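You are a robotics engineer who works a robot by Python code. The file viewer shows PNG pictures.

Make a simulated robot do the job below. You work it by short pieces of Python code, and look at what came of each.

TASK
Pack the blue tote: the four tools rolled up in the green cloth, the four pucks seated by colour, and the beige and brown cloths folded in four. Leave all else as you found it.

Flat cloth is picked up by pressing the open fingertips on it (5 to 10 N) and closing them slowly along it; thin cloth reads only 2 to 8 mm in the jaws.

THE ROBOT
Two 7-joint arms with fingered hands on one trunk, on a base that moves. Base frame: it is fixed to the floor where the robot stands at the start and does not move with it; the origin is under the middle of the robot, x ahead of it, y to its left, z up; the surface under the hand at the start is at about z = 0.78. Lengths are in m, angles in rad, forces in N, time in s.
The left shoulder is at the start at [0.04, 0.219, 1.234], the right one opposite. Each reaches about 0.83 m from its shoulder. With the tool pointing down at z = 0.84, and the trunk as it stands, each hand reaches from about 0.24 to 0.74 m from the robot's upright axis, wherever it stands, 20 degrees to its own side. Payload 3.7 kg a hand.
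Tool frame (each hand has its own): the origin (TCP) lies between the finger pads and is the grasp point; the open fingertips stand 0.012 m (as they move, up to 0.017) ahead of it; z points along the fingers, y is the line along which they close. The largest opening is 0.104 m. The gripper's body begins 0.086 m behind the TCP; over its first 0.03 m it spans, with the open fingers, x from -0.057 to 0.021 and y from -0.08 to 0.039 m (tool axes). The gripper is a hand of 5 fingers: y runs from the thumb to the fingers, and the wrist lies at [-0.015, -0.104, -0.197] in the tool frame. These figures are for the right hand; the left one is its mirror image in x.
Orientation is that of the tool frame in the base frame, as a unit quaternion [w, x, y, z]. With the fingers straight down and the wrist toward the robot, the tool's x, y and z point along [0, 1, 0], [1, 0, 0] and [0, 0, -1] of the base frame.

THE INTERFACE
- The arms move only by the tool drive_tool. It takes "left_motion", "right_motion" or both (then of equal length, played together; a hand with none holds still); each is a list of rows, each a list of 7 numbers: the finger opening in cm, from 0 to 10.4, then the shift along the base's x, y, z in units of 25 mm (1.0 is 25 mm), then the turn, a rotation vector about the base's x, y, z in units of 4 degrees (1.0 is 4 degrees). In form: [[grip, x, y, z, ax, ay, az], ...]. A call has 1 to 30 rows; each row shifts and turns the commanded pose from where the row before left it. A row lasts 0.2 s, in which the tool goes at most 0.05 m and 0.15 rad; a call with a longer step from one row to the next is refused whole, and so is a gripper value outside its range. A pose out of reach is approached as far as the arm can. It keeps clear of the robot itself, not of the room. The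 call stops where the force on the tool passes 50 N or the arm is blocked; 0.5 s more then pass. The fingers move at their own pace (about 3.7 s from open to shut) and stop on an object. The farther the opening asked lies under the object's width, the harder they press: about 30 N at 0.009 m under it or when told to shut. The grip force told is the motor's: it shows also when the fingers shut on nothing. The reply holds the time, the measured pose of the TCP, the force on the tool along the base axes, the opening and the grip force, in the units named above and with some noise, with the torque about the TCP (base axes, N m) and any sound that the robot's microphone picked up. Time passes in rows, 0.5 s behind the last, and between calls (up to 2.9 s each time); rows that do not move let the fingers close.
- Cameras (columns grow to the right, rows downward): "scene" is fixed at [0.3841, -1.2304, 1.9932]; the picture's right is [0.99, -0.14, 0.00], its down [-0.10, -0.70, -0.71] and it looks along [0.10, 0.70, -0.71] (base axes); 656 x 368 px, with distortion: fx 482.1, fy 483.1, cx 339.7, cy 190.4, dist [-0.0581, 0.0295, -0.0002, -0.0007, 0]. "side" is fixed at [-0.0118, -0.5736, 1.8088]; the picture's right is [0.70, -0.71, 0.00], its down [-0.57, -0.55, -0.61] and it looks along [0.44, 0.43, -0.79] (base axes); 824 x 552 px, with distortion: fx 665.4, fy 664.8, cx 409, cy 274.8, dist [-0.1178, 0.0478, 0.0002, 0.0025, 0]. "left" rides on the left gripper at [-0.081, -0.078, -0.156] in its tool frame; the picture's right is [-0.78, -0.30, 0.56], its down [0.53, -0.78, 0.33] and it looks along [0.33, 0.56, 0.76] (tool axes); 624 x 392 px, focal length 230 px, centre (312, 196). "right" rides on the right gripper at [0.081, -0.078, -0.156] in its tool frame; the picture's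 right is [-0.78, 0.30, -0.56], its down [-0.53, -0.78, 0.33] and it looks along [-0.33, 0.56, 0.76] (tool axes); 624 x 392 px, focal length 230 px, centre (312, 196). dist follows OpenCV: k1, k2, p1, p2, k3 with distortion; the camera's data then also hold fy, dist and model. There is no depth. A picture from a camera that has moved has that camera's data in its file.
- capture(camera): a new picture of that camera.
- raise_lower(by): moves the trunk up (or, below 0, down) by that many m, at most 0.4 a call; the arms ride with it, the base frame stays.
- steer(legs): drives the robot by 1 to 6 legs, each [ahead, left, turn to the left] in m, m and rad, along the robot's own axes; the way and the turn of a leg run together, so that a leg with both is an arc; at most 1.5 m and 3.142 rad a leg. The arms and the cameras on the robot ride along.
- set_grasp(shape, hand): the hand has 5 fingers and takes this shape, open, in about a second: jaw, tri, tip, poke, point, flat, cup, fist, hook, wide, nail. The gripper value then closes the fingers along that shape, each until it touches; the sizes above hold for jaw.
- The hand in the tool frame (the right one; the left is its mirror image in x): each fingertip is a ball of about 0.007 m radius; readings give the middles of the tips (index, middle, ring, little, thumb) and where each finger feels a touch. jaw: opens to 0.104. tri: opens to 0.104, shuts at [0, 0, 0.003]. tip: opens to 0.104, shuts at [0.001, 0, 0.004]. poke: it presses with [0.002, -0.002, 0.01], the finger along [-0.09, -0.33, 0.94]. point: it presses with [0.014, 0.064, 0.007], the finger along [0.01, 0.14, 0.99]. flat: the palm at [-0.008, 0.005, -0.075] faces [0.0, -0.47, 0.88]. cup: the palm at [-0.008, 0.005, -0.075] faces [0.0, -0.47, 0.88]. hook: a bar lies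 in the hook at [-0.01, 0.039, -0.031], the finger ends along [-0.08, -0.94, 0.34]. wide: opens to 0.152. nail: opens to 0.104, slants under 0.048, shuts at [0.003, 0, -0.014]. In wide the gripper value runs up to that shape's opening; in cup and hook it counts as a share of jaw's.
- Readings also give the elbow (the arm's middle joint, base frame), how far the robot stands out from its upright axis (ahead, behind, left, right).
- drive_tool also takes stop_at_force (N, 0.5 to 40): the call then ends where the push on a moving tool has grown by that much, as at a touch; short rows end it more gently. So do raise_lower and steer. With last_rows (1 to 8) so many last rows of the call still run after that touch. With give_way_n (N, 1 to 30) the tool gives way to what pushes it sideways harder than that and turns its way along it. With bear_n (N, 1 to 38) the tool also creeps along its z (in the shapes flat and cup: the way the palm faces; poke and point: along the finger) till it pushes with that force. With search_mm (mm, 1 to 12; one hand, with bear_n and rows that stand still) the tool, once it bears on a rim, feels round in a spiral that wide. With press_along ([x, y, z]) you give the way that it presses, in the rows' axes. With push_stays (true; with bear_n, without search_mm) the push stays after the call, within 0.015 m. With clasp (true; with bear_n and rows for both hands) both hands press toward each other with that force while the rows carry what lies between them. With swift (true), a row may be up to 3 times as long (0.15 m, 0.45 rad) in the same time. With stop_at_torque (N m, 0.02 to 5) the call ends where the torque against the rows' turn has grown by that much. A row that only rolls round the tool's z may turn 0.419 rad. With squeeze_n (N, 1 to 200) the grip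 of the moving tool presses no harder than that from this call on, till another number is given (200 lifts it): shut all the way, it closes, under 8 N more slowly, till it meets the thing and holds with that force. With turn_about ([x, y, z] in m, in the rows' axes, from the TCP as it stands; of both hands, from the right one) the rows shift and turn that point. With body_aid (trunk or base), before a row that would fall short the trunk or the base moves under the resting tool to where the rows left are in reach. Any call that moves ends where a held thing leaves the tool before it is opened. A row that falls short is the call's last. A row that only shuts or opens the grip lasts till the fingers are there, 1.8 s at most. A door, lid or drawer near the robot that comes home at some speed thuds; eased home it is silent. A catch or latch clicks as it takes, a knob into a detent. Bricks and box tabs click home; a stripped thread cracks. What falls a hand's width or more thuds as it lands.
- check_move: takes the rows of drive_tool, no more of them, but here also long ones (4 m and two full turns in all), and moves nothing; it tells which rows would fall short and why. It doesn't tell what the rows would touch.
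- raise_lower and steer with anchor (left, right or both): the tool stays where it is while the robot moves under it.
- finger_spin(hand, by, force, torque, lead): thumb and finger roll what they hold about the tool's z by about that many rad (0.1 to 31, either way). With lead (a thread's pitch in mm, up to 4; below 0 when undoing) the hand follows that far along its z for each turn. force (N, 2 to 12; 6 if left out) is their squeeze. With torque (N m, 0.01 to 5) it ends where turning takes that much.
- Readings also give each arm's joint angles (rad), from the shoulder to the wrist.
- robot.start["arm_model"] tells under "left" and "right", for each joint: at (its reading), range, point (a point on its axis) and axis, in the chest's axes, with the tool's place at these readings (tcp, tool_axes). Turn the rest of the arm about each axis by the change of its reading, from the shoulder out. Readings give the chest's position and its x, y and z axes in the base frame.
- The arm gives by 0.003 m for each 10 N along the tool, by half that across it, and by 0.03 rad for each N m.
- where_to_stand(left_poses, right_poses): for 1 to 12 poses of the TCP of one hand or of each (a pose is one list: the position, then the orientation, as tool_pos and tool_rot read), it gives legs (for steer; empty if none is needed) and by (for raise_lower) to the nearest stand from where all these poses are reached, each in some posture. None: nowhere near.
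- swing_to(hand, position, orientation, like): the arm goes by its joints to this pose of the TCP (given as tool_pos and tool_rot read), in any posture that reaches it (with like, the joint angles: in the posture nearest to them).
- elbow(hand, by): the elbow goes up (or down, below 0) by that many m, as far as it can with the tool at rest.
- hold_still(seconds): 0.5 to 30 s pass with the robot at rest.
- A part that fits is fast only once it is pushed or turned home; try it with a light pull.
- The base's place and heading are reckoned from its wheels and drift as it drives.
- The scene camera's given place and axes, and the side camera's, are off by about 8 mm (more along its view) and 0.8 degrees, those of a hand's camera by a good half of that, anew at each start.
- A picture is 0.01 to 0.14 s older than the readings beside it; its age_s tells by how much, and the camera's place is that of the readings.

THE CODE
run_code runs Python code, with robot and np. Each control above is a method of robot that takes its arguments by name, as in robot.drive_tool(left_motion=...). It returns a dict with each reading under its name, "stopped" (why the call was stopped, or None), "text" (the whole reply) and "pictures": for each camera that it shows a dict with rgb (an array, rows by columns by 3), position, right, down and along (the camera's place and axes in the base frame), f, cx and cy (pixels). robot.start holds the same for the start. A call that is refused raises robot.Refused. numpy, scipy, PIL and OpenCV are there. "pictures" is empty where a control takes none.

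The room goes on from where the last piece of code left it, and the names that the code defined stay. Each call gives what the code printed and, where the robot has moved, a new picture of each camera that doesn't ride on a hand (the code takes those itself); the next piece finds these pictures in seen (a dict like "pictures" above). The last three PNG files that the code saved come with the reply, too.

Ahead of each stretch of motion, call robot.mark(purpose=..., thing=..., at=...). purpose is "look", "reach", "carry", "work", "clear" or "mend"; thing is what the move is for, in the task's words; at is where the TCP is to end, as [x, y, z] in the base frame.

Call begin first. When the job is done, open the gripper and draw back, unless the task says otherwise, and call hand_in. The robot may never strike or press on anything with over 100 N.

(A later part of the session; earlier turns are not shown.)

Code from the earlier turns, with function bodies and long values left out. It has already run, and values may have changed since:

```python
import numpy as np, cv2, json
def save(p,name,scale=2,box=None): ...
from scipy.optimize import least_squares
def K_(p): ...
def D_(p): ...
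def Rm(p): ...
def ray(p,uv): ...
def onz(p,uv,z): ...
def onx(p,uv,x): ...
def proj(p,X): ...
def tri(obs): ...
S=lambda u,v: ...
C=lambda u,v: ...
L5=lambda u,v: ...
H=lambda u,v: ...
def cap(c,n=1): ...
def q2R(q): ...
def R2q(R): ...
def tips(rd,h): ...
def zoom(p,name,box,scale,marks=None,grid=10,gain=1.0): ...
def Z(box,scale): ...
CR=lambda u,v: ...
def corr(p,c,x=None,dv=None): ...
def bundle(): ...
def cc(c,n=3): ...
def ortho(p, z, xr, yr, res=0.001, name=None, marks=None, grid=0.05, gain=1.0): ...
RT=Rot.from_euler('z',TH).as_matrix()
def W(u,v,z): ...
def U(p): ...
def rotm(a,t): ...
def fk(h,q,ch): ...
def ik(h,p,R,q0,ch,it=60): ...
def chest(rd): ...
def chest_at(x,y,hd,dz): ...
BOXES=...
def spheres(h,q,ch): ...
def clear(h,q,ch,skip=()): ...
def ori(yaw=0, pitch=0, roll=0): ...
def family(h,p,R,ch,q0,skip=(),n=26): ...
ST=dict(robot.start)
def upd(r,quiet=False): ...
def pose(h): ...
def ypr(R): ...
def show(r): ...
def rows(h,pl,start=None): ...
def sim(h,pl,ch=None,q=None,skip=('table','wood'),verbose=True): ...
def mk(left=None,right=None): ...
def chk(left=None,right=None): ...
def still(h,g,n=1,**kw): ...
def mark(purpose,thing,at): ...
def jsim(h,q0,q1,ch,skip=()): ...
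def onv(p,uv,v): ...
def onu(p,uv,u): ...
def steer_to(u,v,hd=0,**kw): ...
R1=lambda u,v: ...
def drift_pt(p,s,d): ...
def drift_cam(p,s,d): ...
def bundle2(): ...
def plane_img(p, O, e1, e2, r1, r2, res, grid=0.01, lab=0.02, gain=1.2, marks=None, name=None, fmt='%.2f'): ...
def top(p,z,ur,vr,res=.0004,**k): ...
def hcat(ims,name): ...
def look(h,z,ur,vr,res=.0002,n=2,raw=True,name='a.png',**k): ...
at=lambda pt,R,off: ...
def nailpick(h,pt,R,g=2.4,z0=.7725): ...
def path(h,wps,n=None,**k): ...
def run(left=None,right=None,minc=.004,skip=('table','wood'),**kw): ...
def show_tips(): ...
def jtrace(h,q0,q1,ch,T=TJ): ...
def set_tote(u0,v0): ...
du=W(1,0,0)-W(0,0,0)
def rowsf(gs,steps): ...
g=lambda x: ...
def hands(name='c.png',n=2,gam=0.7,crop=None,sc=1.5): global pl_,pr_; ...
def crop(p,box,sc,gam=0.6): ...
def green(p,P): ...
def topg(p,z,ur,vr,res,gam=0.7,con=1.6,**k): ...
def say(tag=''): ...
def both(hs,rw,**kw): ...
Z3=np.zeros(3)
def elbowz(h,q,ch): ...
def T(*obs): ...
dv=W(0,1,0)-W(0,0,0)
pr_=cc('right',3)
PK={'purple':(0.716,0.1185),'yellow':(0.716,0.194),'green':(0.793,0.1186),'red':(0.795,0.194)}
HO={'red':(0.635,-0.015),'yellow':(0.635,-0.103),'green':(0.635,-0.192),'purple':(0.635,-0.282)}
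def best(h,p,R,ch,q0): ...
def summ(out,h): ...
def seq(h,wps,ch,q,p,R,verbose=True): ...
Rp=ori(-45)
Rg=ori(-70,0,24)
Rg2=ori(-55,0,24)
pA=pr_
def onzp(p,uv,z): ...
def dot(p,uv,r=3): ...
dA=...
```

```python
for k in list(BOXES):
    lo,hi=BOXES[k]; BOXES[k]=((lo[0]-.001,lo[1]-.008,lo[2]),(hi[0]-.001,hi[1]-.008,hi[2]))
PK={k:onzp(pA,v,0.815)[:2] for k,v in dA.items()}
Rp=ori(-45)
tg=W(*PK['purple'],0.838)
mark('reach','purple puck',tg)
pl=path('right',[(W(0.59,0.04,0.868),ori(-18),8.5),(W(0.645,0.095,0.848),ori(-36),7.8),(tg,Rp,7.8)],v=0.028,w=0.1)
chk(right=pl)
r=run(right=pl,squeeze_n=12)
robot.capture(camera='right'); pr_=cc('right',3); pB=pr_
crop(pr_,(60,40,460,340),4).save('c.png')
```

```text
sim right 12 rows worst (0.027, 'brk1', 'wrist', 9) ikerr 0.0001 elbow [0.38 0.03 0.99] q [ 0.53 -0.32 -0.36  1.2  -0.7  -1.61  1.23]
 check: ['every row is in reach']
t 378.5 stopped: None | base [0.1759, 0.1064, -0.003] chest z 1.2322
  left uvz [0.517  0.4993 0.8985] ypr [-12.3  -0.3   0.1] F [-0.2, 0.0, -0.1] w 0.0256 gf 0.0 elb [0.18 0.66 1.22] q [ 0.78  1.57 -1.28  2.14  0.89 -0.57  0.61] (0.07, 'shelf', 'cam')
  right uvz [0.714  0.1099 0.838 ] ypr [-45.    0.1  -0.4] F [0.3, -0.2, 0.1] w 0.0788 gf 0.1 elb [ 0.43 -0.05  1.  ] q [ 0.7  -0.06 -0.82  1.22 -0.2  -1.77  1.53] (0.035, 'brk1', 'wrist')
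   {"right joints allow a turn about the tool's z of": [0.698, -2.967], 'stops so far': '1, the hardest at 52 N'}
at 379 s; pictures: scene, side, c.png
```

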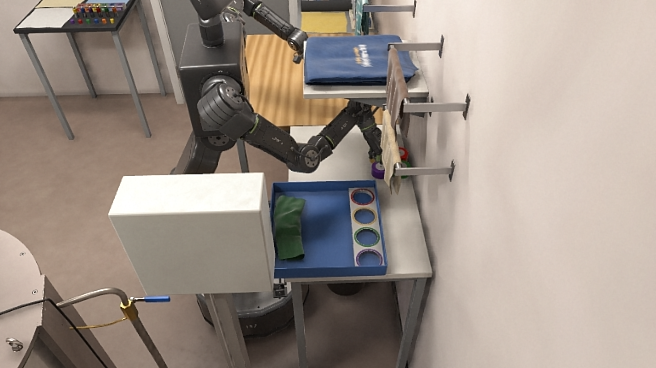

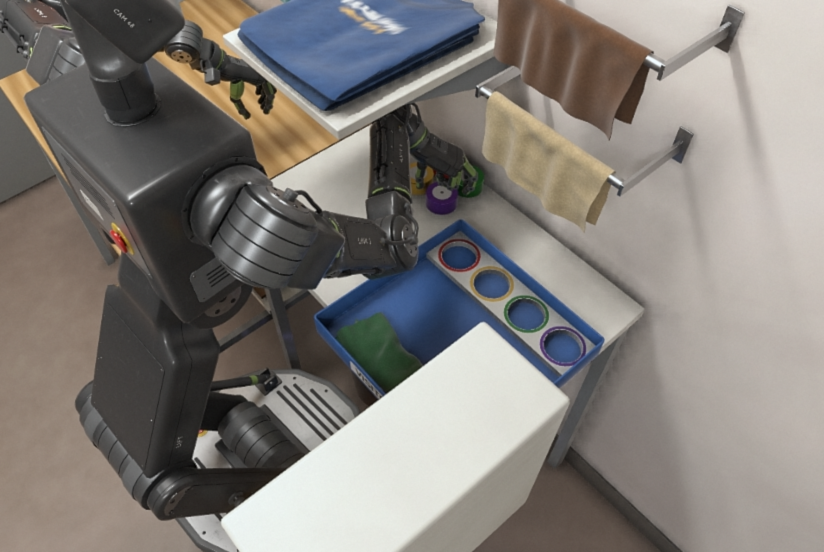

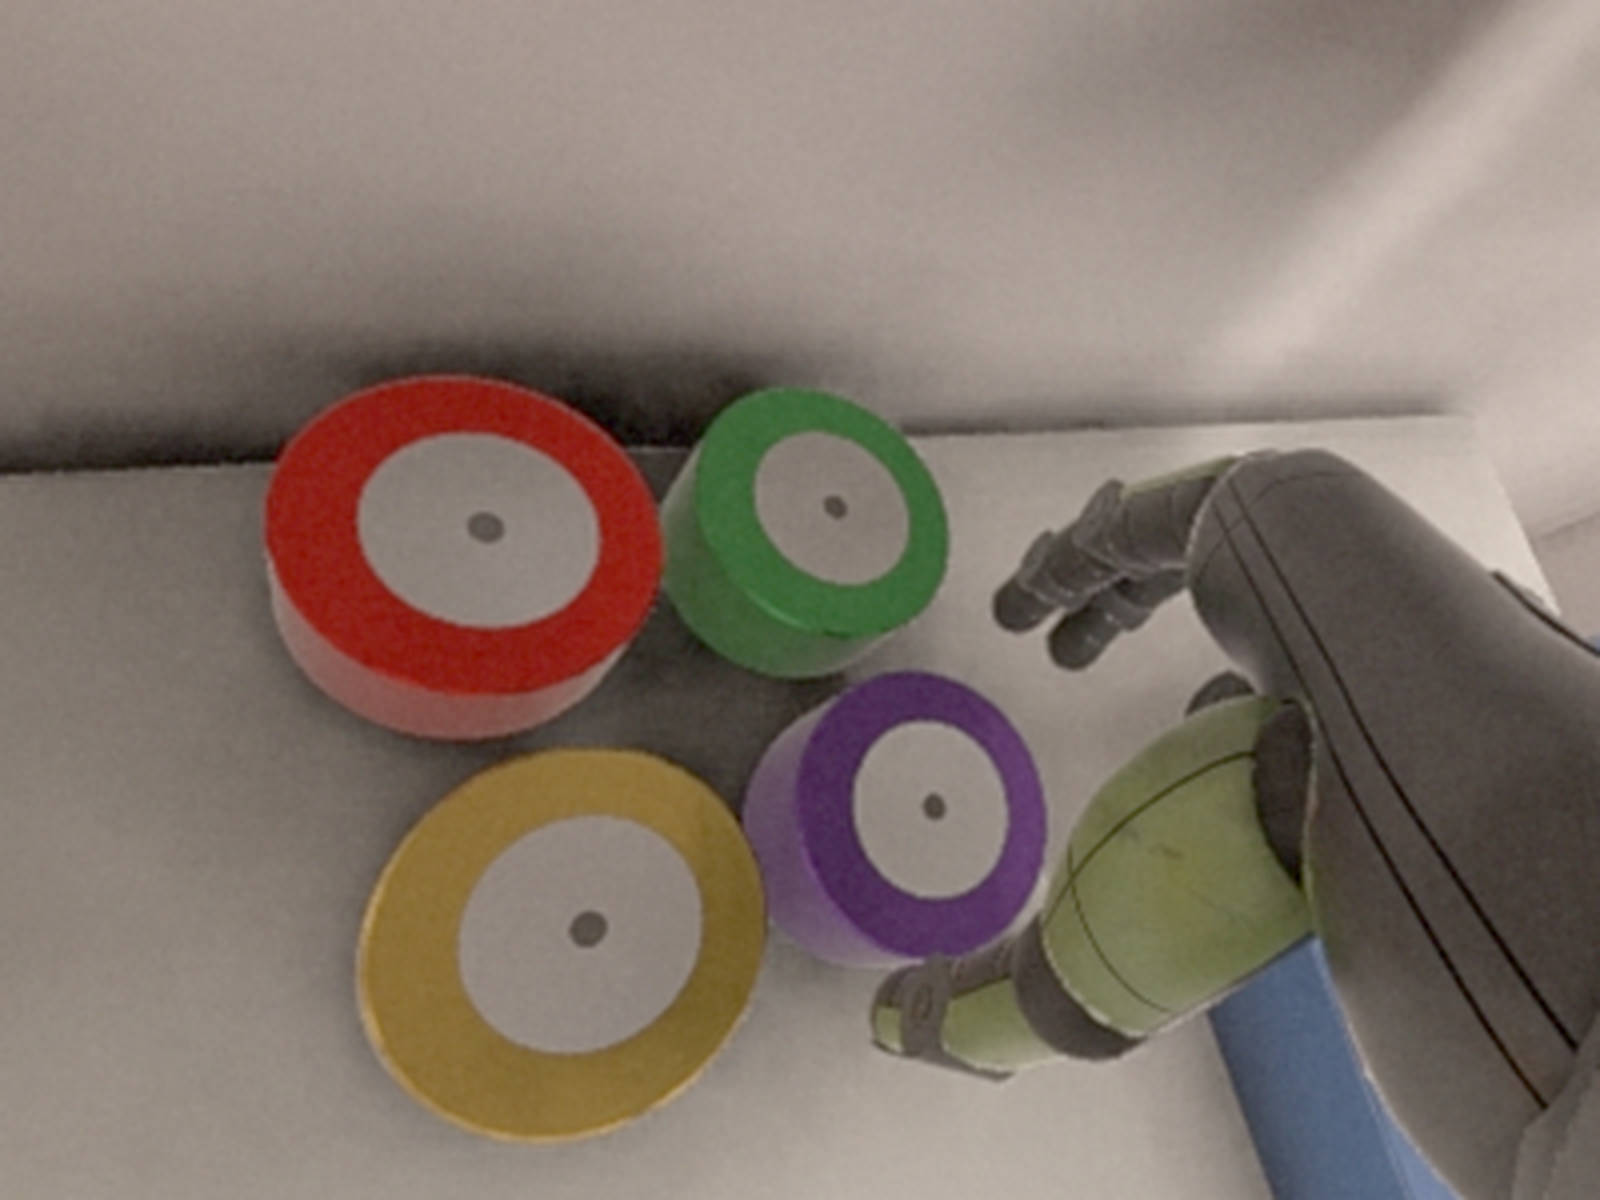

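```python
dB={k:dot(pB,(x/4+60,y/4+40)) for k,(x,y) in {'yellow':(588,929),'red':(485,527),'green':(835,507),'purple':(934,806)}.items()}
for k in dB:
    X_,e=tri([(pA,dA[k]),(pB,dB[k])]); print(k,U(X_).round(4),e,onzp(pB,dB[k],0.815).round(4))
print(np.round([U(t) for t in tips(ST,'right')],4))
print(np.round(ST['right_fingertips'],4))
top(pB,0.815,(0.66,0.86),(0.04,0.24),0.0002,name='t.png')
```

```text
yellow [0.7156 0.1851 0.8148] [0.0003, 0.0003] [0.7158 0.1849 0.815 ]
red [0.7929 0.1844 0.8148] [0.0, 0.0] [0.7928 0.1845 0.815 ]
green [0.7908 0.1097 0.8141] [0.0, 0.0] [0.7905 0.1103 0.815 ]
purple [0.7152 0.1102 0.8144] [0.0001, 0.0001] [0.7151 0.1107 0.815 ]
[[0.7529 0.0834 0.8339]
 [0.7396 0.0706 0.8346]
 [0.6921 0.0968 0.8928]
 [0.683  0.0902 0.9002]
 [0.6806 0.1434 0.8355]]
[[ 0.0088  0.0463  0.0041]
 [-0.0097  0.0459  0.0035]
 [-0.0251 -0.0061 -0.0546]
 [-0.0363 -0.0079 -0.062 ]
 [ 0.0001 -0.0472  0.0024]]
at 379 s; pictures: t.png
```

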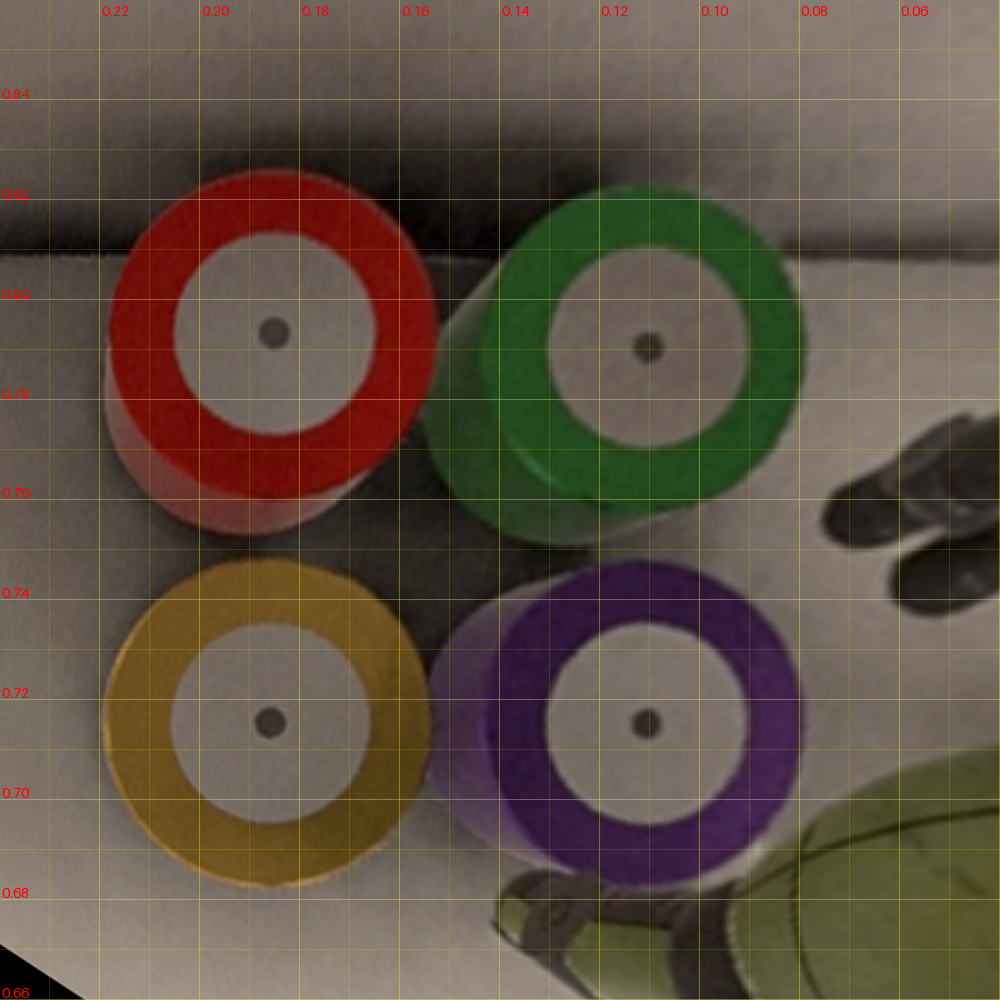

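```python
PK={k:U(tri([(pA,dA[k]),(pB,dB[k])])[0])[:2] for k in dB}
tg=W(*PK['purple'],0.8105)
mark('reach','purple puck',tg)
pl=path('right',[(W(*PK['purple'],0.822),Rp,7.8),(tg,Rp,7.6)],n=5)+[(tg,Rp,5.0)]*4
r=run(right=pl,squeeze_n=12)
say(); print(ST['right_touch'])
robot.capture(camera='right'); pG=cc('right',3)
mark('carry','purple puck',W(0.636,-0.291,0.82))
pl=[(tg+0.003*Z3,Rp,5.0),(tg+0.010*Z3-0.001*du-0.001*dv,Rp,5.0),(tg+0.020*Z3-0.005*du-0.003*dv,Rp,5.0),(tg+0.028*Z3-0.012*du-0.004*dv,Rp,5.0)]
r=run(right=pl)
say()
robot.capture(camera='right'); pH=cc('right',3)
hcat([crop(pG,(200,120,400,320),4),crop(pH,(200,120,400,320),4)],'c.png')
```

```text
t 381.8 stopped: None | base [0.1759, 0.1063, -0.003] chest z 1.2327
  left uvz [0.5172 0.4993 0.8983] ypr [-12.3  -0.4   0. ] F [0.1, 0.0, -0.4] w 0.0256 gf 0.0 elb [0.18 0.66 1.22] q [ 0.77  1.57 -1.28  2.14  0.89 -0.57  0.61] (0.071, 'shelf', 'cam')
  right uvz [0.7151 0.1096 0.8107] ypr [-44.8   0.1   0.3] F [0.3, -0.3, 0.2] w 0.0582 gf 12.2 elb [ 0.44 -0.06  1.01] q [ 0.73 -0.02 -0.94  1.15 -0.09 -1.7   1.64] (0.052, 'toteF', 'knuckle')
   {'left_mean force': [0.03, -0.02, -0.47], 'right_mean force': [0.31, -0.19, 0.08], 'right_touch': [[0.0071, 0.0312, 0.004], [-0.0067, 0.0307, 0.0044], None, None, [-0.0004, -0.0311, 0.0038]], "right joints allow a turn about the tool's z of": [0.698, -2.793], 'stops so far': '1, the hardest at 52 N'}
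 left w 0.0256 gf 0.0 [[-0.0064, 0.0198, 0.0038], [0.0106, 0.0204, 0.0035], [-0.0003, -0.0201, 0.0031]]
 right w 0.0582 gf 12.2 [[0.0088, 0.0365, 0.0045], [-0.0093, 0.0356, 0.0045], [-0.0002, -0.0368, 0.0034]]
[[0.0071, 0.0312, 0.004], [-0.0067, 0.0307, 0.0044], None, None, [-0.0004, -0.0311, 0.0038]]
t 382.9 stopped: None | base [0.1759, 0.1064, -0.003] chest z 1.2322
  left uvz [0.517  0.4993 0.8985] ypr [-12.3  -0.3   0.1] F [-0.1, -0.4, -0.4] w 0.0256 gf 0.0 elb [0.18 0.66 1.22] q [ 0.77  1.57 -1.28  2.14  0.89 -0.57  0.61] (0.071, 'shelf', 'cam')
  right uvz [0.7037 0.1068 0.8108] ypr [-45.   -0.2   0.1] F [0.2, -0.2, 0.2] w 0.0582 gf 11.9 elb [ 0.44 -0.07  1.  ] q [ 0.73  0.01 -0.99  1.21 -0.04 -1.74  1.67] (0.048, 'toteF', 'knuckle')
   {'right_touch': [[0.0074, 0.0328, 0.0042], [-0.0066, 0.0311, 0.0047], None, None, [0.0008, -0.0323, 0.003]], "right joints allow a turn about the tool's z of": [0.873, -2.967], 'stops so far': '1, the hardest at 52 N'}
 left w 0.0256 gf 0.0 [[-0.0064, 0.0198, 0.0038], [0.0106, 0.0204, 0.0035], [-0.0003, -0.0201, 0.0031]]
 right w 0.0582 gf 11.9 [[0.0088, 0.0365, 0.0045], [-0.0093, 0.0356, 0.0045], [-0.0002, -0.0368, 0.0034]]
at 383 s; pictures: scene, side, c.png
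```

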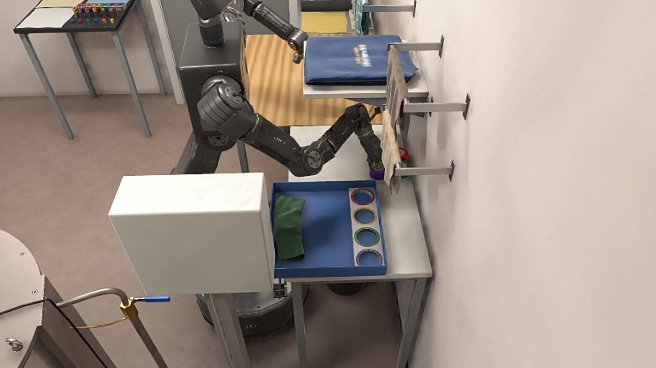

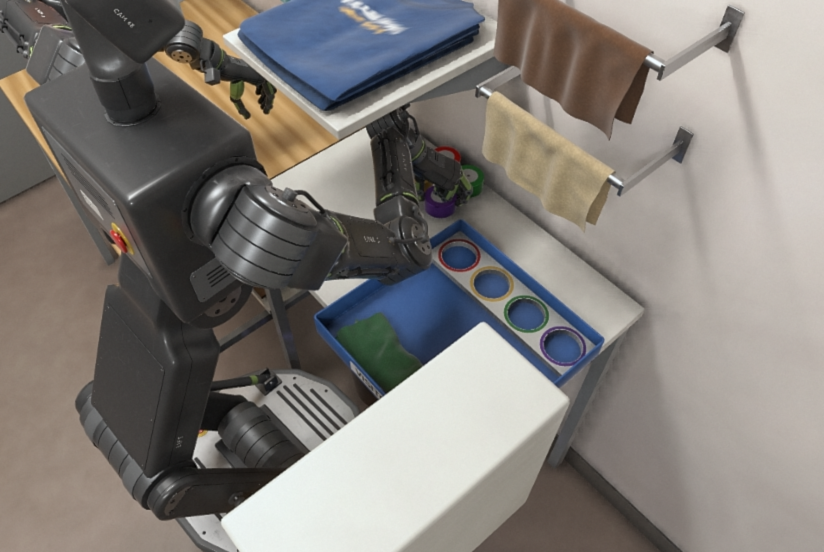

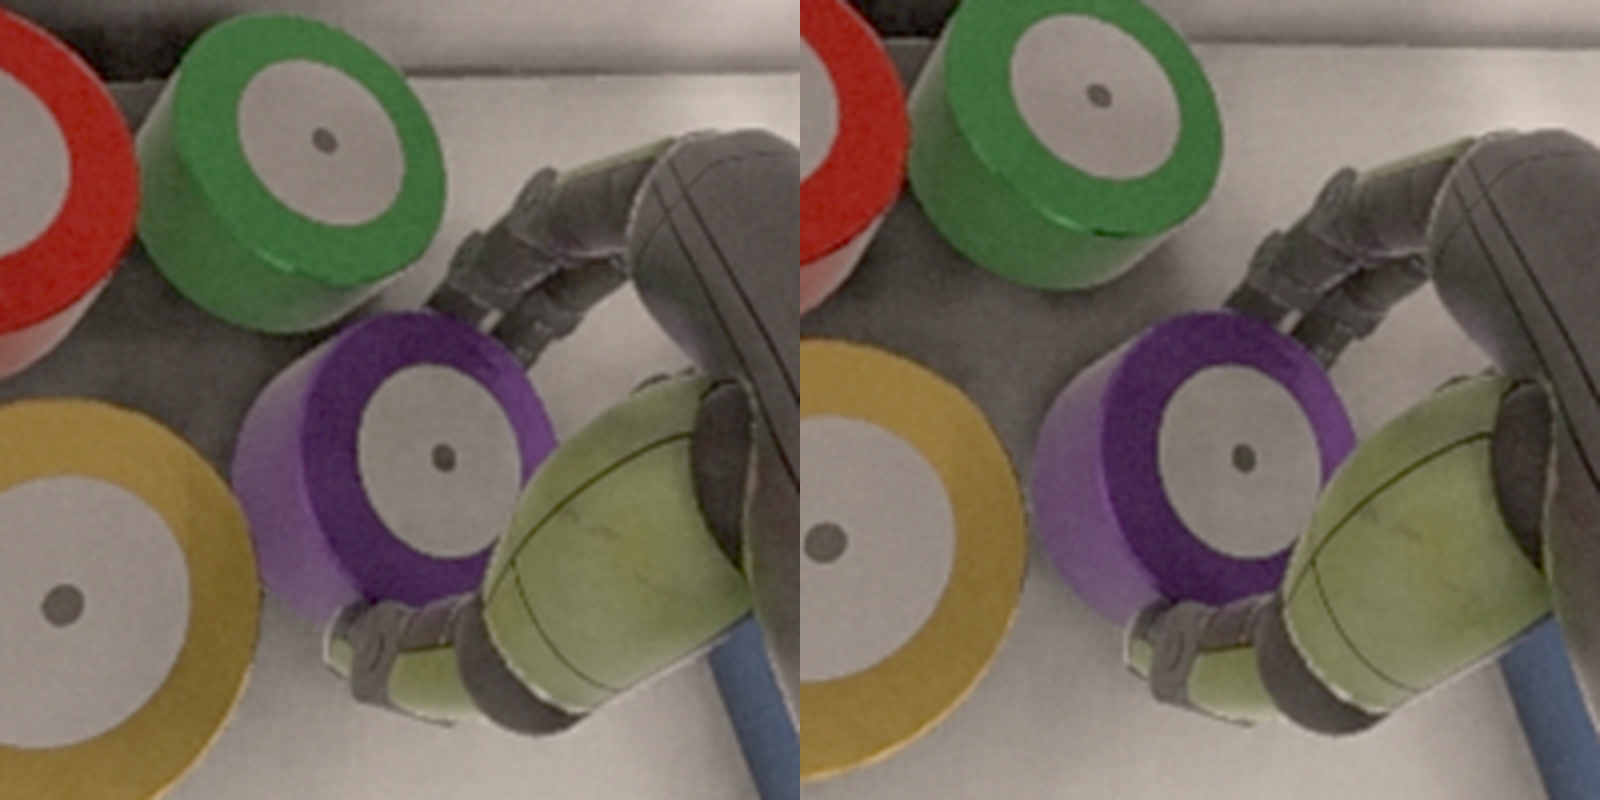

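```python
print(Z3,du,dv)
ez=np.array([0,0,1.0])
dG=dot(pG,(200+444/4,120+458/4)); dH=dot(pH,(200+(1244-800)/4,120+458/4))
def intool(p,uv,ztool=None,zw=None,h='right'):
    rd=p['read']; P=np.array(rd[h+'_tool_pos']); R=q2R(rd[h+'_tool_rot']); o,d=ray(p,uv)
    X_=o+d*(zw-o[2])/d[2]; return R.T@(X_-P)
print(intool(pG,dG,zw=0.8145),intool(pH,dH,zw=0.8145))
pl=path('right',[(W(0.69,0.103,0.835),Rp,5),(W(0.625,0.085,0.868),Rp,5),(W(0.60,0.03,0.876),Rp,5),(W(0.595,-0.06,0.872),Rp,5)],v=0.028)
chk(right=pl)
```

```text
[0. 0. 0.] [ 0.9972 -0.075   0.    ] [0.075  0.9972 0.    ]
Traceback (most recent call last):
  File "code154", line 7, in <module>
    print(intool(pG,dG,zw=0.8145),intool(pH,dH,zw=0.8145))
          ~~~~~~^^^^^^^^^^^^^^^^^
  File "code154", line 5, in intool
    rd=p['read']; P=np.array(rd[h+'_tool_pos']); R=q2R(rd[h+'_tool_rot']); o,d=ray(p,uv)
                             ~~^^^^^^^^^^^^^^^
KeyError: 'right_tool_pos'
at 383 s; pictures: none, as the robot has not moved
```

```python
print(pH['read'].keys())
def intool(p,uv,zw,h='right'):
    P,R=pose(h); o,d=ray(p,uv); X_=o+d*(zw-o[2])/d[2]; return R.T@(X_-P)
off=intool(pH,dH,0.8145); print(off,dG,dH)
pl=path('right',[(W(0.695,0.104,0.832),Rp,5),(W(0.63,0.088,0.866),Rp,5),(W(0.60,0.03,0.876),Rp,5),(W(0.595,-0.06,0.872),Rp,5)],v=0.028)
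chk(right=pl)
print([U(p).round(3).tolist() for p,R,g in pl])
```

```text
dict_keys(['stopped', 'text', 'taken'])
[ 0.0006  0.0016 -0.0037] (np.float64(310.52337960631974), np.float64(234.33077408851707)) (np.float64(310.47857935883815), np.float64(234.3398666387875))
 sim right 12 rows worst (0.015, 'shelf', 'wrist', 6) ikerr 0.0001 elbow [ 0.29 -0.13  0.93] q [ 0.16  0.17 -0.39  2.08 -0.41 -1.91  1.06]
 check: ['every row is in reach']
[[0.702, 0.106, 0.816], [0.695, 0.104, 0.831], [0.677, 0.1, 0.847], [0.65, 0.094, 0.859], [0.628, 0.087, 0.867], [0.613, 0.068, 0.872], [0.602, 0.04, 0.876], [0.598, 0.015, 0.876], [0.595, -0.011, 0.876], [0.594, -0.037, 0.874], [0.595, -0.054, 0.873], [0.595, -0.06, 0.872]]
at 383 s; pictures: scene, side
```

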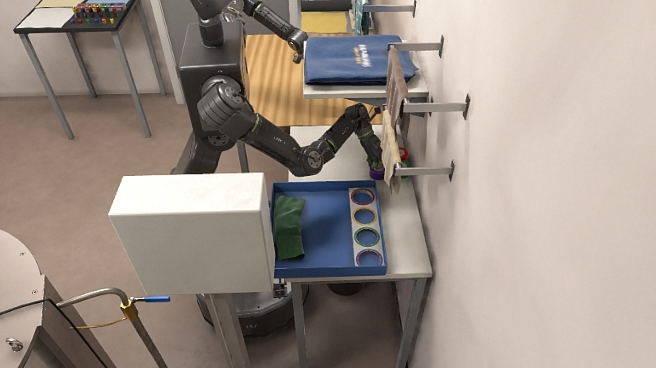

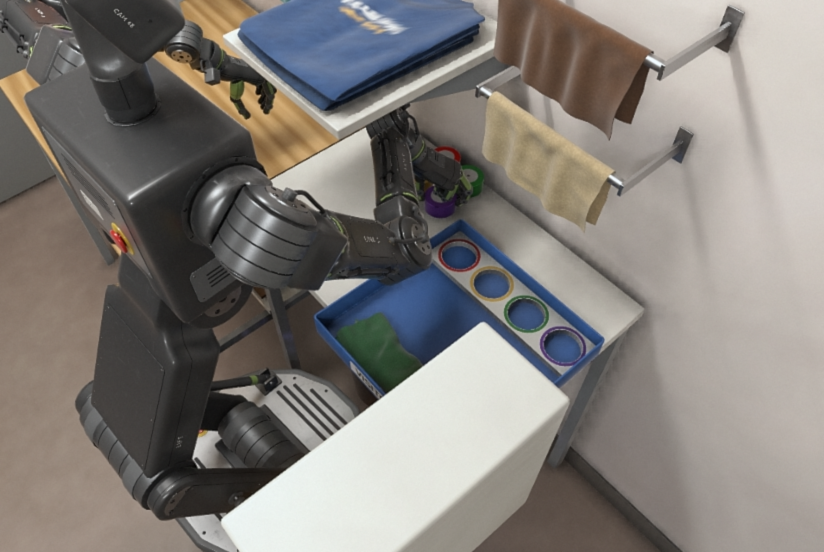

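```python
Rc=ori(-48,14)
pl=path('right',[(W(0.697,0.104,0.830),ori(-45,3),5),(W(0.635,0.088,0.872),Rc,5),(W(0.605,0.03,0.882),Rc,5),(W(0.60,-0.05,0.876),Rc,5),(W(0.605,-0.13,0.862),ori(-47,10),5)],v=0.028)
chk(right=pl)
r=run(right=pl)
say()
robot.capture(camera='right'); pr_=cc('right',3); pC=pr_
crop(pr_,(100,20,524,392),3).save('c.png')
```

```text
sim right 15 rows worst (0.037, 'shelf', 'wrist', 6) ikerr 0.0001 elbow [ 0.27 -0.2   0.94] q [ 0.08  0.36 -0.38  2.08 -0.43 -1.77  1.18]
 check: ['every row is in reach']
t 386.5 stopped: None | base [0.1759, 0.1064, -0.003] chest z 1.2326
  left uvz [0.517  0.4993 0.8981] ypr [-12.3  -0.4   0. ] F [-0.3, 0.3, -0.1] w 0.0256 gf 0.1 elb [0.18 0.66 1.22] q [ 0.77  1.57 -1.28  2.14  0.9  -0.57  0.6 ] (0.071, 'shelf', 'cam')
  right uvz [ 0.605  -0.1305  0.8626] ypr [-47.1  10.2  -0.3] F [0.2, 0.1, -1.4] w 0.0582 gf 12.3 elb [ 0.27 -0.19  0.93] q [ 0.06  0.32 -0.36  2.09 -0.48 -1.76  1.14] (0.049, 'switch', 'upper')
   {'right_touch': [[0.0068, 0.0318, 0.0044], [-0.0081, 0.0314, 0.0037], None, None, [-0.0005, -0.0323, 0.0026]], "right joints allow a turn about the tool's z of": [0.873, -5.061], 'stops so far': '1, the hardest at 52 N'}
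 left w 0.0256 gf 0.1 [[-0.0064, 0.0198, 0.0038], [0.0106, 0.0204, 0.0035], [-0.0003, -0.0201, 0.0031]]
 right w 0.0582 gf 12.3 [[0.0088, 0.0365, 0.0045], [-0.0093, 0.0356, 0.0045], [-0.0002, -0.0368, 0.0034]]
at 387 s; pictures: scene, side, c.png
```

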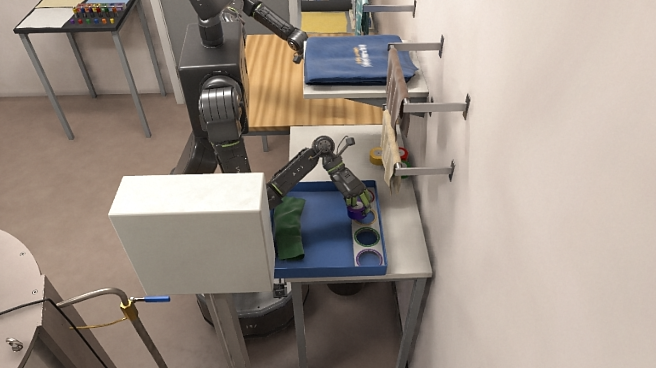

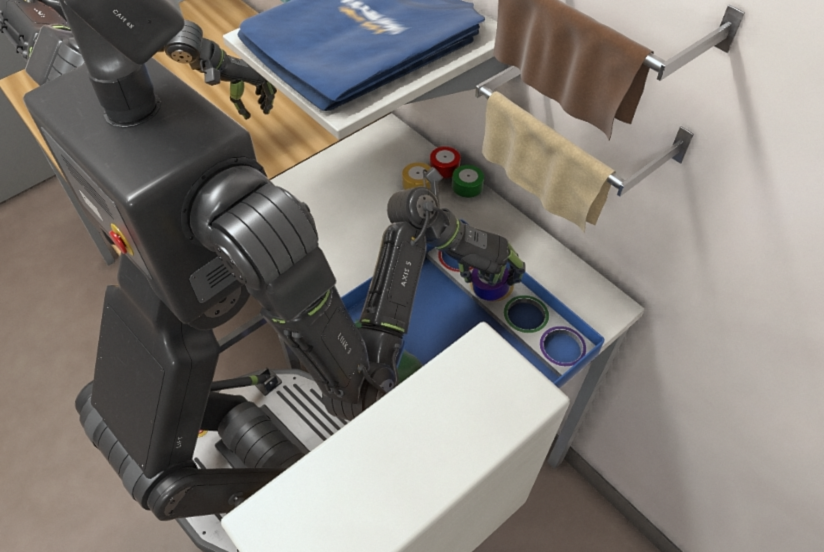

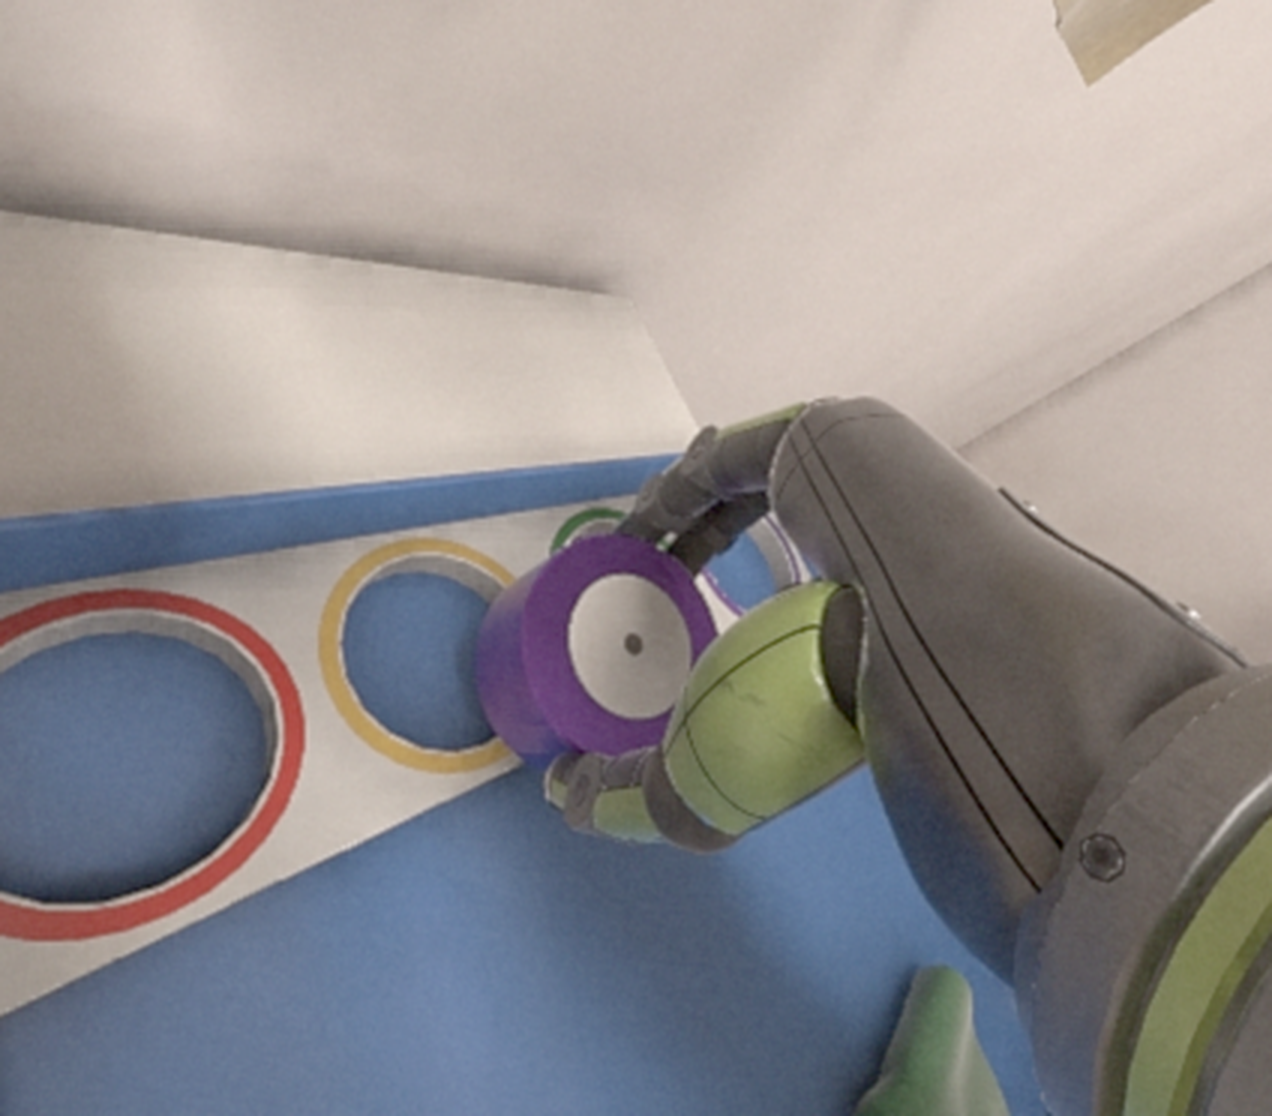

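```python
from scipy.ndimage import map_coordinates
def chroma(rgb,col):
    A=np.asarray(rgb).astype(float)+3; r,g,b=np.log(A[...,0]),np.log(A[...,1]),np.log(A[...,2])
    return {'red':r-np.maximum(g,b),'yellow':np.minimum(r,g)-b,'green':g-np.maximum(r,b),'purple':np.minimum(r,b)-g}[col]
def ringpts(p,col,c,z,thr=0.15,angs=np.arange(0,360,6)):
    C=chroma(p['rgb'],col); rr=np.linspace(0.031,0.046,61); out=[]
    for a in np.radians(angs):
        P=np.array([W(c[0]+r*np.cos(a),c[1]+r*np.sin(a),z) for r in rr]); uv=proj(p,P)
        H_,W_=C.shape
        if uv.min()<1 or uv[:,0].max()>W_-2 or uv[:,1].max()>H_-2: continue
        pr=map_coordinates(C,[uv[:,1],uv[:,0]],order=1); base=max(pr[:6].mean(),pr[-6:].mean())
        if pr.max()-base<thr: continue
        w=np.maximum(pr-(base+pr.max())/2,0); out.append((w[:,None]*uv).sum(0)/w.sum())
    return np.array(out)
def ringfit(ps_,col,c,z=0.800,fitz=False,r0=None,thr=0.15):
    x=np.array([c[0],c[1],0.038,z])
    for it in range(3):
        obs=[(p,ringpts(p,col,x[:2],x[3],thr)) for p in ps_]
        rays=[ray(p,uv) for p,o in obs for uv in o]
        if len(rays)<6: return None
        O=np.array([r[0] for r in rays])@RT; D=np.array([r[1] for r in rays])@RT
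        def f(y):
            zz=y[3] if fitz else z; P=O+D*((zz-O[:,2])/D[:,2])[:,None]
            return np.r_[np.linalg.norm(P[:,:2]-y[:2],axis=1)-y[2],0 if fitz else y[3]-z,0 if r0 is None else 10*(y[2]-r0)]
        s=least_squares(f,x,loss='cauchy',f_scale=0.0004); x=s.x
    return x.round(4),[len(o) for p,o in obs],round(float(np.median(np.abs(s.fun))),5)
for nm,p in (('A',pA),('C',pC)):
    print(nm,ringfit([p],'red',(0.636,-0.0245)),ringfit([p],'yellow',(0.635,-0.113)))
print(ringfit([pA,pC],'red',(0.636,-0.0245),fitz=True),ringfit([pA,pC],'yellow',(0.635,-0.113),fitz=True))
ps=cc('side',3)
for k,c in HO.items(): print(k,ringfit([ps],k,c,0.797,thr=0.08))
top(pC,0.800,(0.57,0.71),(-0.34,0.03),0.0002,name='t2.png')
```

```text
A (array([ 0.6364, -0.0245,  0.0379,  0.8   ]), [60], 7e-05) (array([ 0.6354, -0.1134,  0.0379,  0.8   ]), [31], 4e-05)
C (array([ 0.6361, -0.0271,  0.0381,  0.8   ]), [60], 5e-05) (array([ 0.6352, -0.1163,  0.0381,  0.8   ]), [42], 6e-05)
(array([ 0.6379, -0.0255,  0.0383,  0.7972]), [60, 60], 0.00024) (array([ 0.636 , -0.1183,  0.0388,  0.7963]), [29, 42], 0.00013)
red (array([ 0.637 , -0.0195,  0.0385,  0.797 ]), [23], 0.0001)
yellow (array([ 0.6345, -0.1098,  0.0391,  0.797 ]), [20], 0.00022)
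green (array([ 0.6354, -0.1997,  0.0381,  0.797 ]), [60], 8e-05)
purple (array([ 0.6345, -0.2899,  0.0384,  0.797 ]), [60], 0.00012)
at 387 s; pictures: t2.png
```

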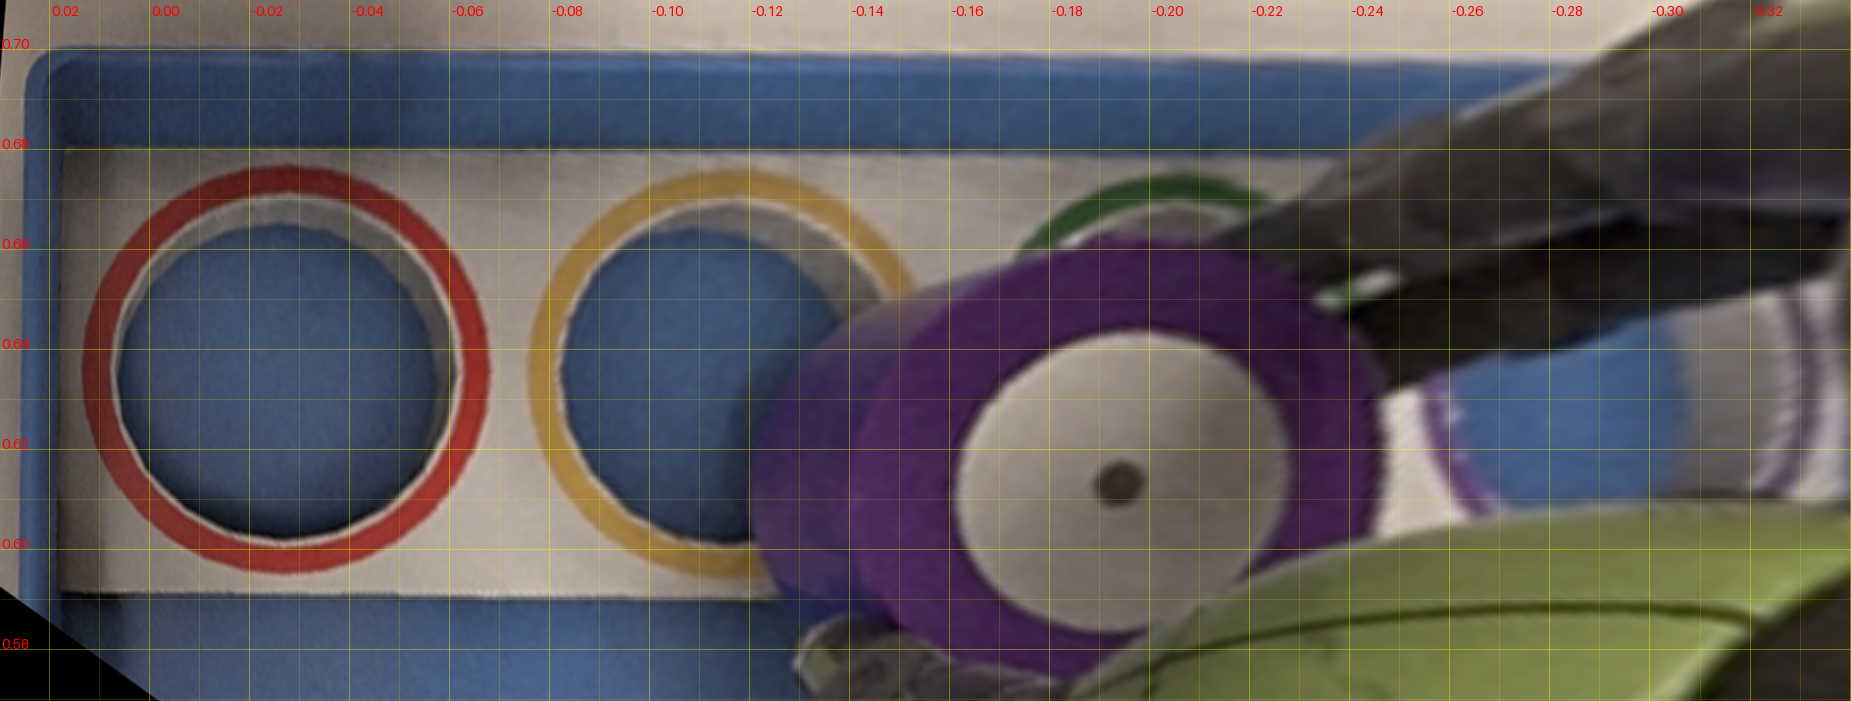

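```python
HO={'red':np.array([0.6361,-0.0271]),'yellow':np.array([0.6352,-0.1163]),'green':np.array([0.6343,-0.2054]),'purple':np.array([0.6334,-0.2945])}
o2=np.array([off[0],off[1],0])
tg=W(*HO['purple'],0.839)-Rp@o2
pl=path('right',[(W(0.617,-0.22,0.856),ori(-46,5),5),(W(0.629,-0.285,0.848),Rp,5),(tg,Rp,5)],v=0.028)
chk(right=pl)
r=run(right=pl)
say()
robot.capture(camera='right'); pr_=cc('right',3); pD=pr_
crop(pr_,(160,130,420,330),5).save('c.png')
print(ringfit([pD],'green',HO['green']),ringfit([pD],'yellow',HO['yellow']),ringfit([pD],'purple',HO['purple'],r0=0.038,thr=0.06))
top(pD,0.800,(0.57,0.71),(-0.36,-0.12),0.00015,name='t2.png')
```

```text
sim right 8 rows worst (-0.035, 'switch', 'upper', 7) ikerr 0.0001 elbow [ 0.26 -0.27  0.97] q [ 0.03  0.58  0.06  1.83  0.09 -1.46  0.91]
 check: ['every row is in reach']
Traceback (most recent call last):
  File "code158", line 6, in <module>
    r=run(right=pl)
  File "code46", line 9, in run
    if c[0]<minc or e>.004: raise RuntimeError(('model refuses',h,i,c,e,q.round(2)))
                            ^^^^^^^^^^^^^^^^^^^^^^^^^^^^^^^^^^^^^^^^^^^^^^^^^^^^^^^^
RuntimeError: ('model refuses', 'right', 3, (-0.001, 'switch', 'upper'), np.float64(6.2856788818344e-06), array([ 0.02,  0.47, -0.11,  2.03, -0.17, -1.62,  1.04]))
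at 387 s; pictures: scene, side
```

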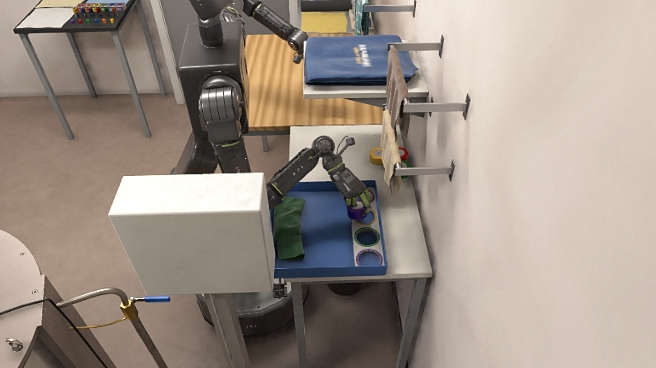

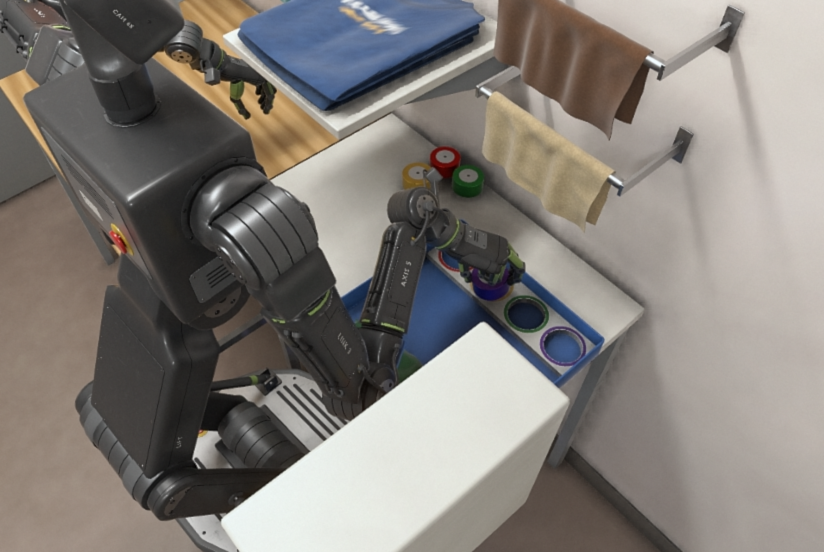

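```python
p,R=pose('right'); ch=chest(ST); q=np.array(ST['right_joint angles'])
fam=family('right',p,R,ch,q,skip=('table','wood'))
for e,qq,c in fam:
    if e[2]<0.96:
        print(U(e).round(3),qq.round(2),c,end=' -> '); sim('right',pl,q=qq)
```

```text
[0.232 0.018 0.937] [-0.01 -0.37  0.13  2.08 -0.84 -1.28  0.55] (0.053, 'beige', 'cam') ->  sim right 8 rows worst (0.016, 'beige', 'cam', 6) ikerr 0.0002 elbow [ 0.31 -0.1   0.93] q [ 0.22  0.01  0.54  1.83 -0.28 -1.39  0.26]
[ 0.231 -0.016  0.926] [-0.02 -0.25  0.05  2.08 -0.79 -1.38  0.64] (0.053, 'beige', 'cam') ->  sim right 8 rows worst (0.016, 'beige', 'cam', 6) ikerr 0.0002 elbow [ 0.3  -0.13  0.93] q [ 0.17  0.09  0.47  1.83 -0.23 -1.42  0.35]
[ 0.233 -0.052  0.919] [-0.02 -0.13 -0.03  2.08 -0.74 -1.47  0.73] (0.053, 'beige', 'cam') ->  sim right 8 rows worst (0.016, 'beige', 'cam', 6) ikerr 0.0002 elbow [ 0.29 -0.15  0.93] q [ 0.13  0.17  0.39  1.83 -0.17 -1.44  0.46]
[ 0.238 -0.087  0.916] [-0.01 -0.01 -0.11  2.08 -0.68 -1.55  0.83] (0.05, 'toteN', 'elbow') ->  sim right 8 rows worst (0.016, 'beige', 'cam', 6) ikerr 0.0002 elbow [ 0.28 -0.18  0.93] q [ 0.1   0.27  0.31  1.83 -0.11 -1.45  0.56]
[ 0.246 -0.121  0.918] [ 0.01  0.1  -0.19  2.08 -0.62 -1.62  0.93] (0.049, 'toteN', 'elbow') ->  sim right 8 rows worst (0.016, 'beige', 'cam', 6) ikerr 0.0002 elbow [ 0.27 -0.21  0.94] q [ 0.07  0.37  0.23  1.83 -0.05 -1.46  0.68]
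[ 0.256 -0.154  0.924] [ 0.03  0.21 -0.27  2.08 -0.55 -1.69  1.03] (0.051, 'toteN', 'elbow') ->  sim right 8 rows worst (-0.008, 'switch', 'elbow', 7) ikerr 0.0002 elbow [ 0.27 -0.24  0.95] q [ 0.04  0.47  0.15  1.83  0.02 -1.46  0.79]
[ 0.269 -0.184  0.933] [ 0.07  0.32 -0.35  2.08 -0.47 -1.75  1.14] (0.049, 'switch', 'upper') ->  sim right 8 rows worst (-0.035, 'switch', 'upper', 7) ikerr 0.0002 elbow [ 0.26 -0.27  0.97] q [ 0.03  0.58  0.06  1.83  0.09 -1.46  0.91]
[ 0.269 -0.184  0.933] [ 0.07  0.32 -0.35  2.08 -0.47 -1.75  1.14] (0.049, 'switch', 'upper') ->  sim right 8 rows worst (-0.035, 'switch', 'upper', 7) ikerr 0.0002 elbow [ 0.26 -0.27  0.97] q [ 0.03  0.58  0.06  1.83  0.09 -1.46  0.91]
[ 0.282 -0.211  0.944] [ 0.11  0.42 -0.44  2.08 -0.39 -1.8   1.25] (0.022, 'switch', 'upper') ->  sim right 8 rows worst (-0.049, 'switch', 'upper', 5) ikerr 0.0002 elbow [ 0.26 -0.3   0.99] q [ 0.03  0.7  -0.03  1.83  0.16 -1.44  1.03]
[ 0.297 -0.235  0.959] [ 0.17  0.51 -0.54  2.08 -0.31 -1.84  1.35] (-0.002, 'switch', 'upper') ->  sim right 8 rows worst (-0.05, 'wbox', 'upper', 6) ikerr 0.0002 elbow [ 0.27 -0.32  1.02] q [ 0.04  0.81 -0.14  1.83  0.23 -1.42  1.16]
at 387 s; pictures: none, as the robot has not moved
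```

```python
r=upd(robot.elbow(hand='right',by=-0.03))
pl=path('right',[(W(0.617,-0.22,0.854),ori(-46,5),5),(W(0.629,-0.285,0.846),Rp,5),(tg,Rp,5)],v=0.028)
q=sim('right',pl); e=U(fk('right',q,chest(ST))[2][3])
if e[1]>-0.205:
    r=run(right=pl)
    say()
    robot.capture(camera='right'); pr_=cc('right',3); pD=pr_
    crop(pr_,(160,130,420,330),5).save('c.png')
    print(ringfit([pD],'green',HO['green']),ringfit([pD],'yellow',HO['yellow']),ringfit([pD],'purple',HO['purple'],r0=0.038,thr=0.06))
    top(pD,0.800,(0.57,0.71),(-0.36,-0.12),0.00015,name='t2.png')
```

```text
t 387.4 stopped: None | base [0.1759, 0.1063, -0.003] chest z 1.2328
  left uvz [0.5169 0.4998 0.8981] ypr [-12.3  -0.4   0. ] F [-0.3, 0.1, -0.1] w 0.0256 gf 0.1 elb [0.18 0.66 1.22] q [ 0.77  1.57 -1.28  2.14  0.9  -0.57  0.6 ] (0.071, 'shelf', 'cam')
  right uvz [ 0.6045 -0.13    0.8625] ypr [-47.1  10.   -0.3] F [0.3, -0.2, -1.5] w 0.0582 gf 11.8 elb [ 0.24 -0.12  0.92] q [-0.    0.08 -0.18  2.09 -0.63 -1.62  0.91] (0.05, 'toteN', 'elbow')
   {'right_touch': [[0.0069, 0.0318, 0.0037], [-0.0079, 0.0316, 0.004], None, None, [-0.0002, -0.0321, 0.0026]], 'stops so far': '1, the hardest at 52 N'}
 sim right 8 rows worst (0.017, 'beige', 'cam', 6) ikerr 0.0001 elbow [ 0.27 -0.21  0.94] q [ 0.07  0.35  0.24  1.83 -0.06 -1.46  0.66]
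at 387 s; pictures: scene, side
```

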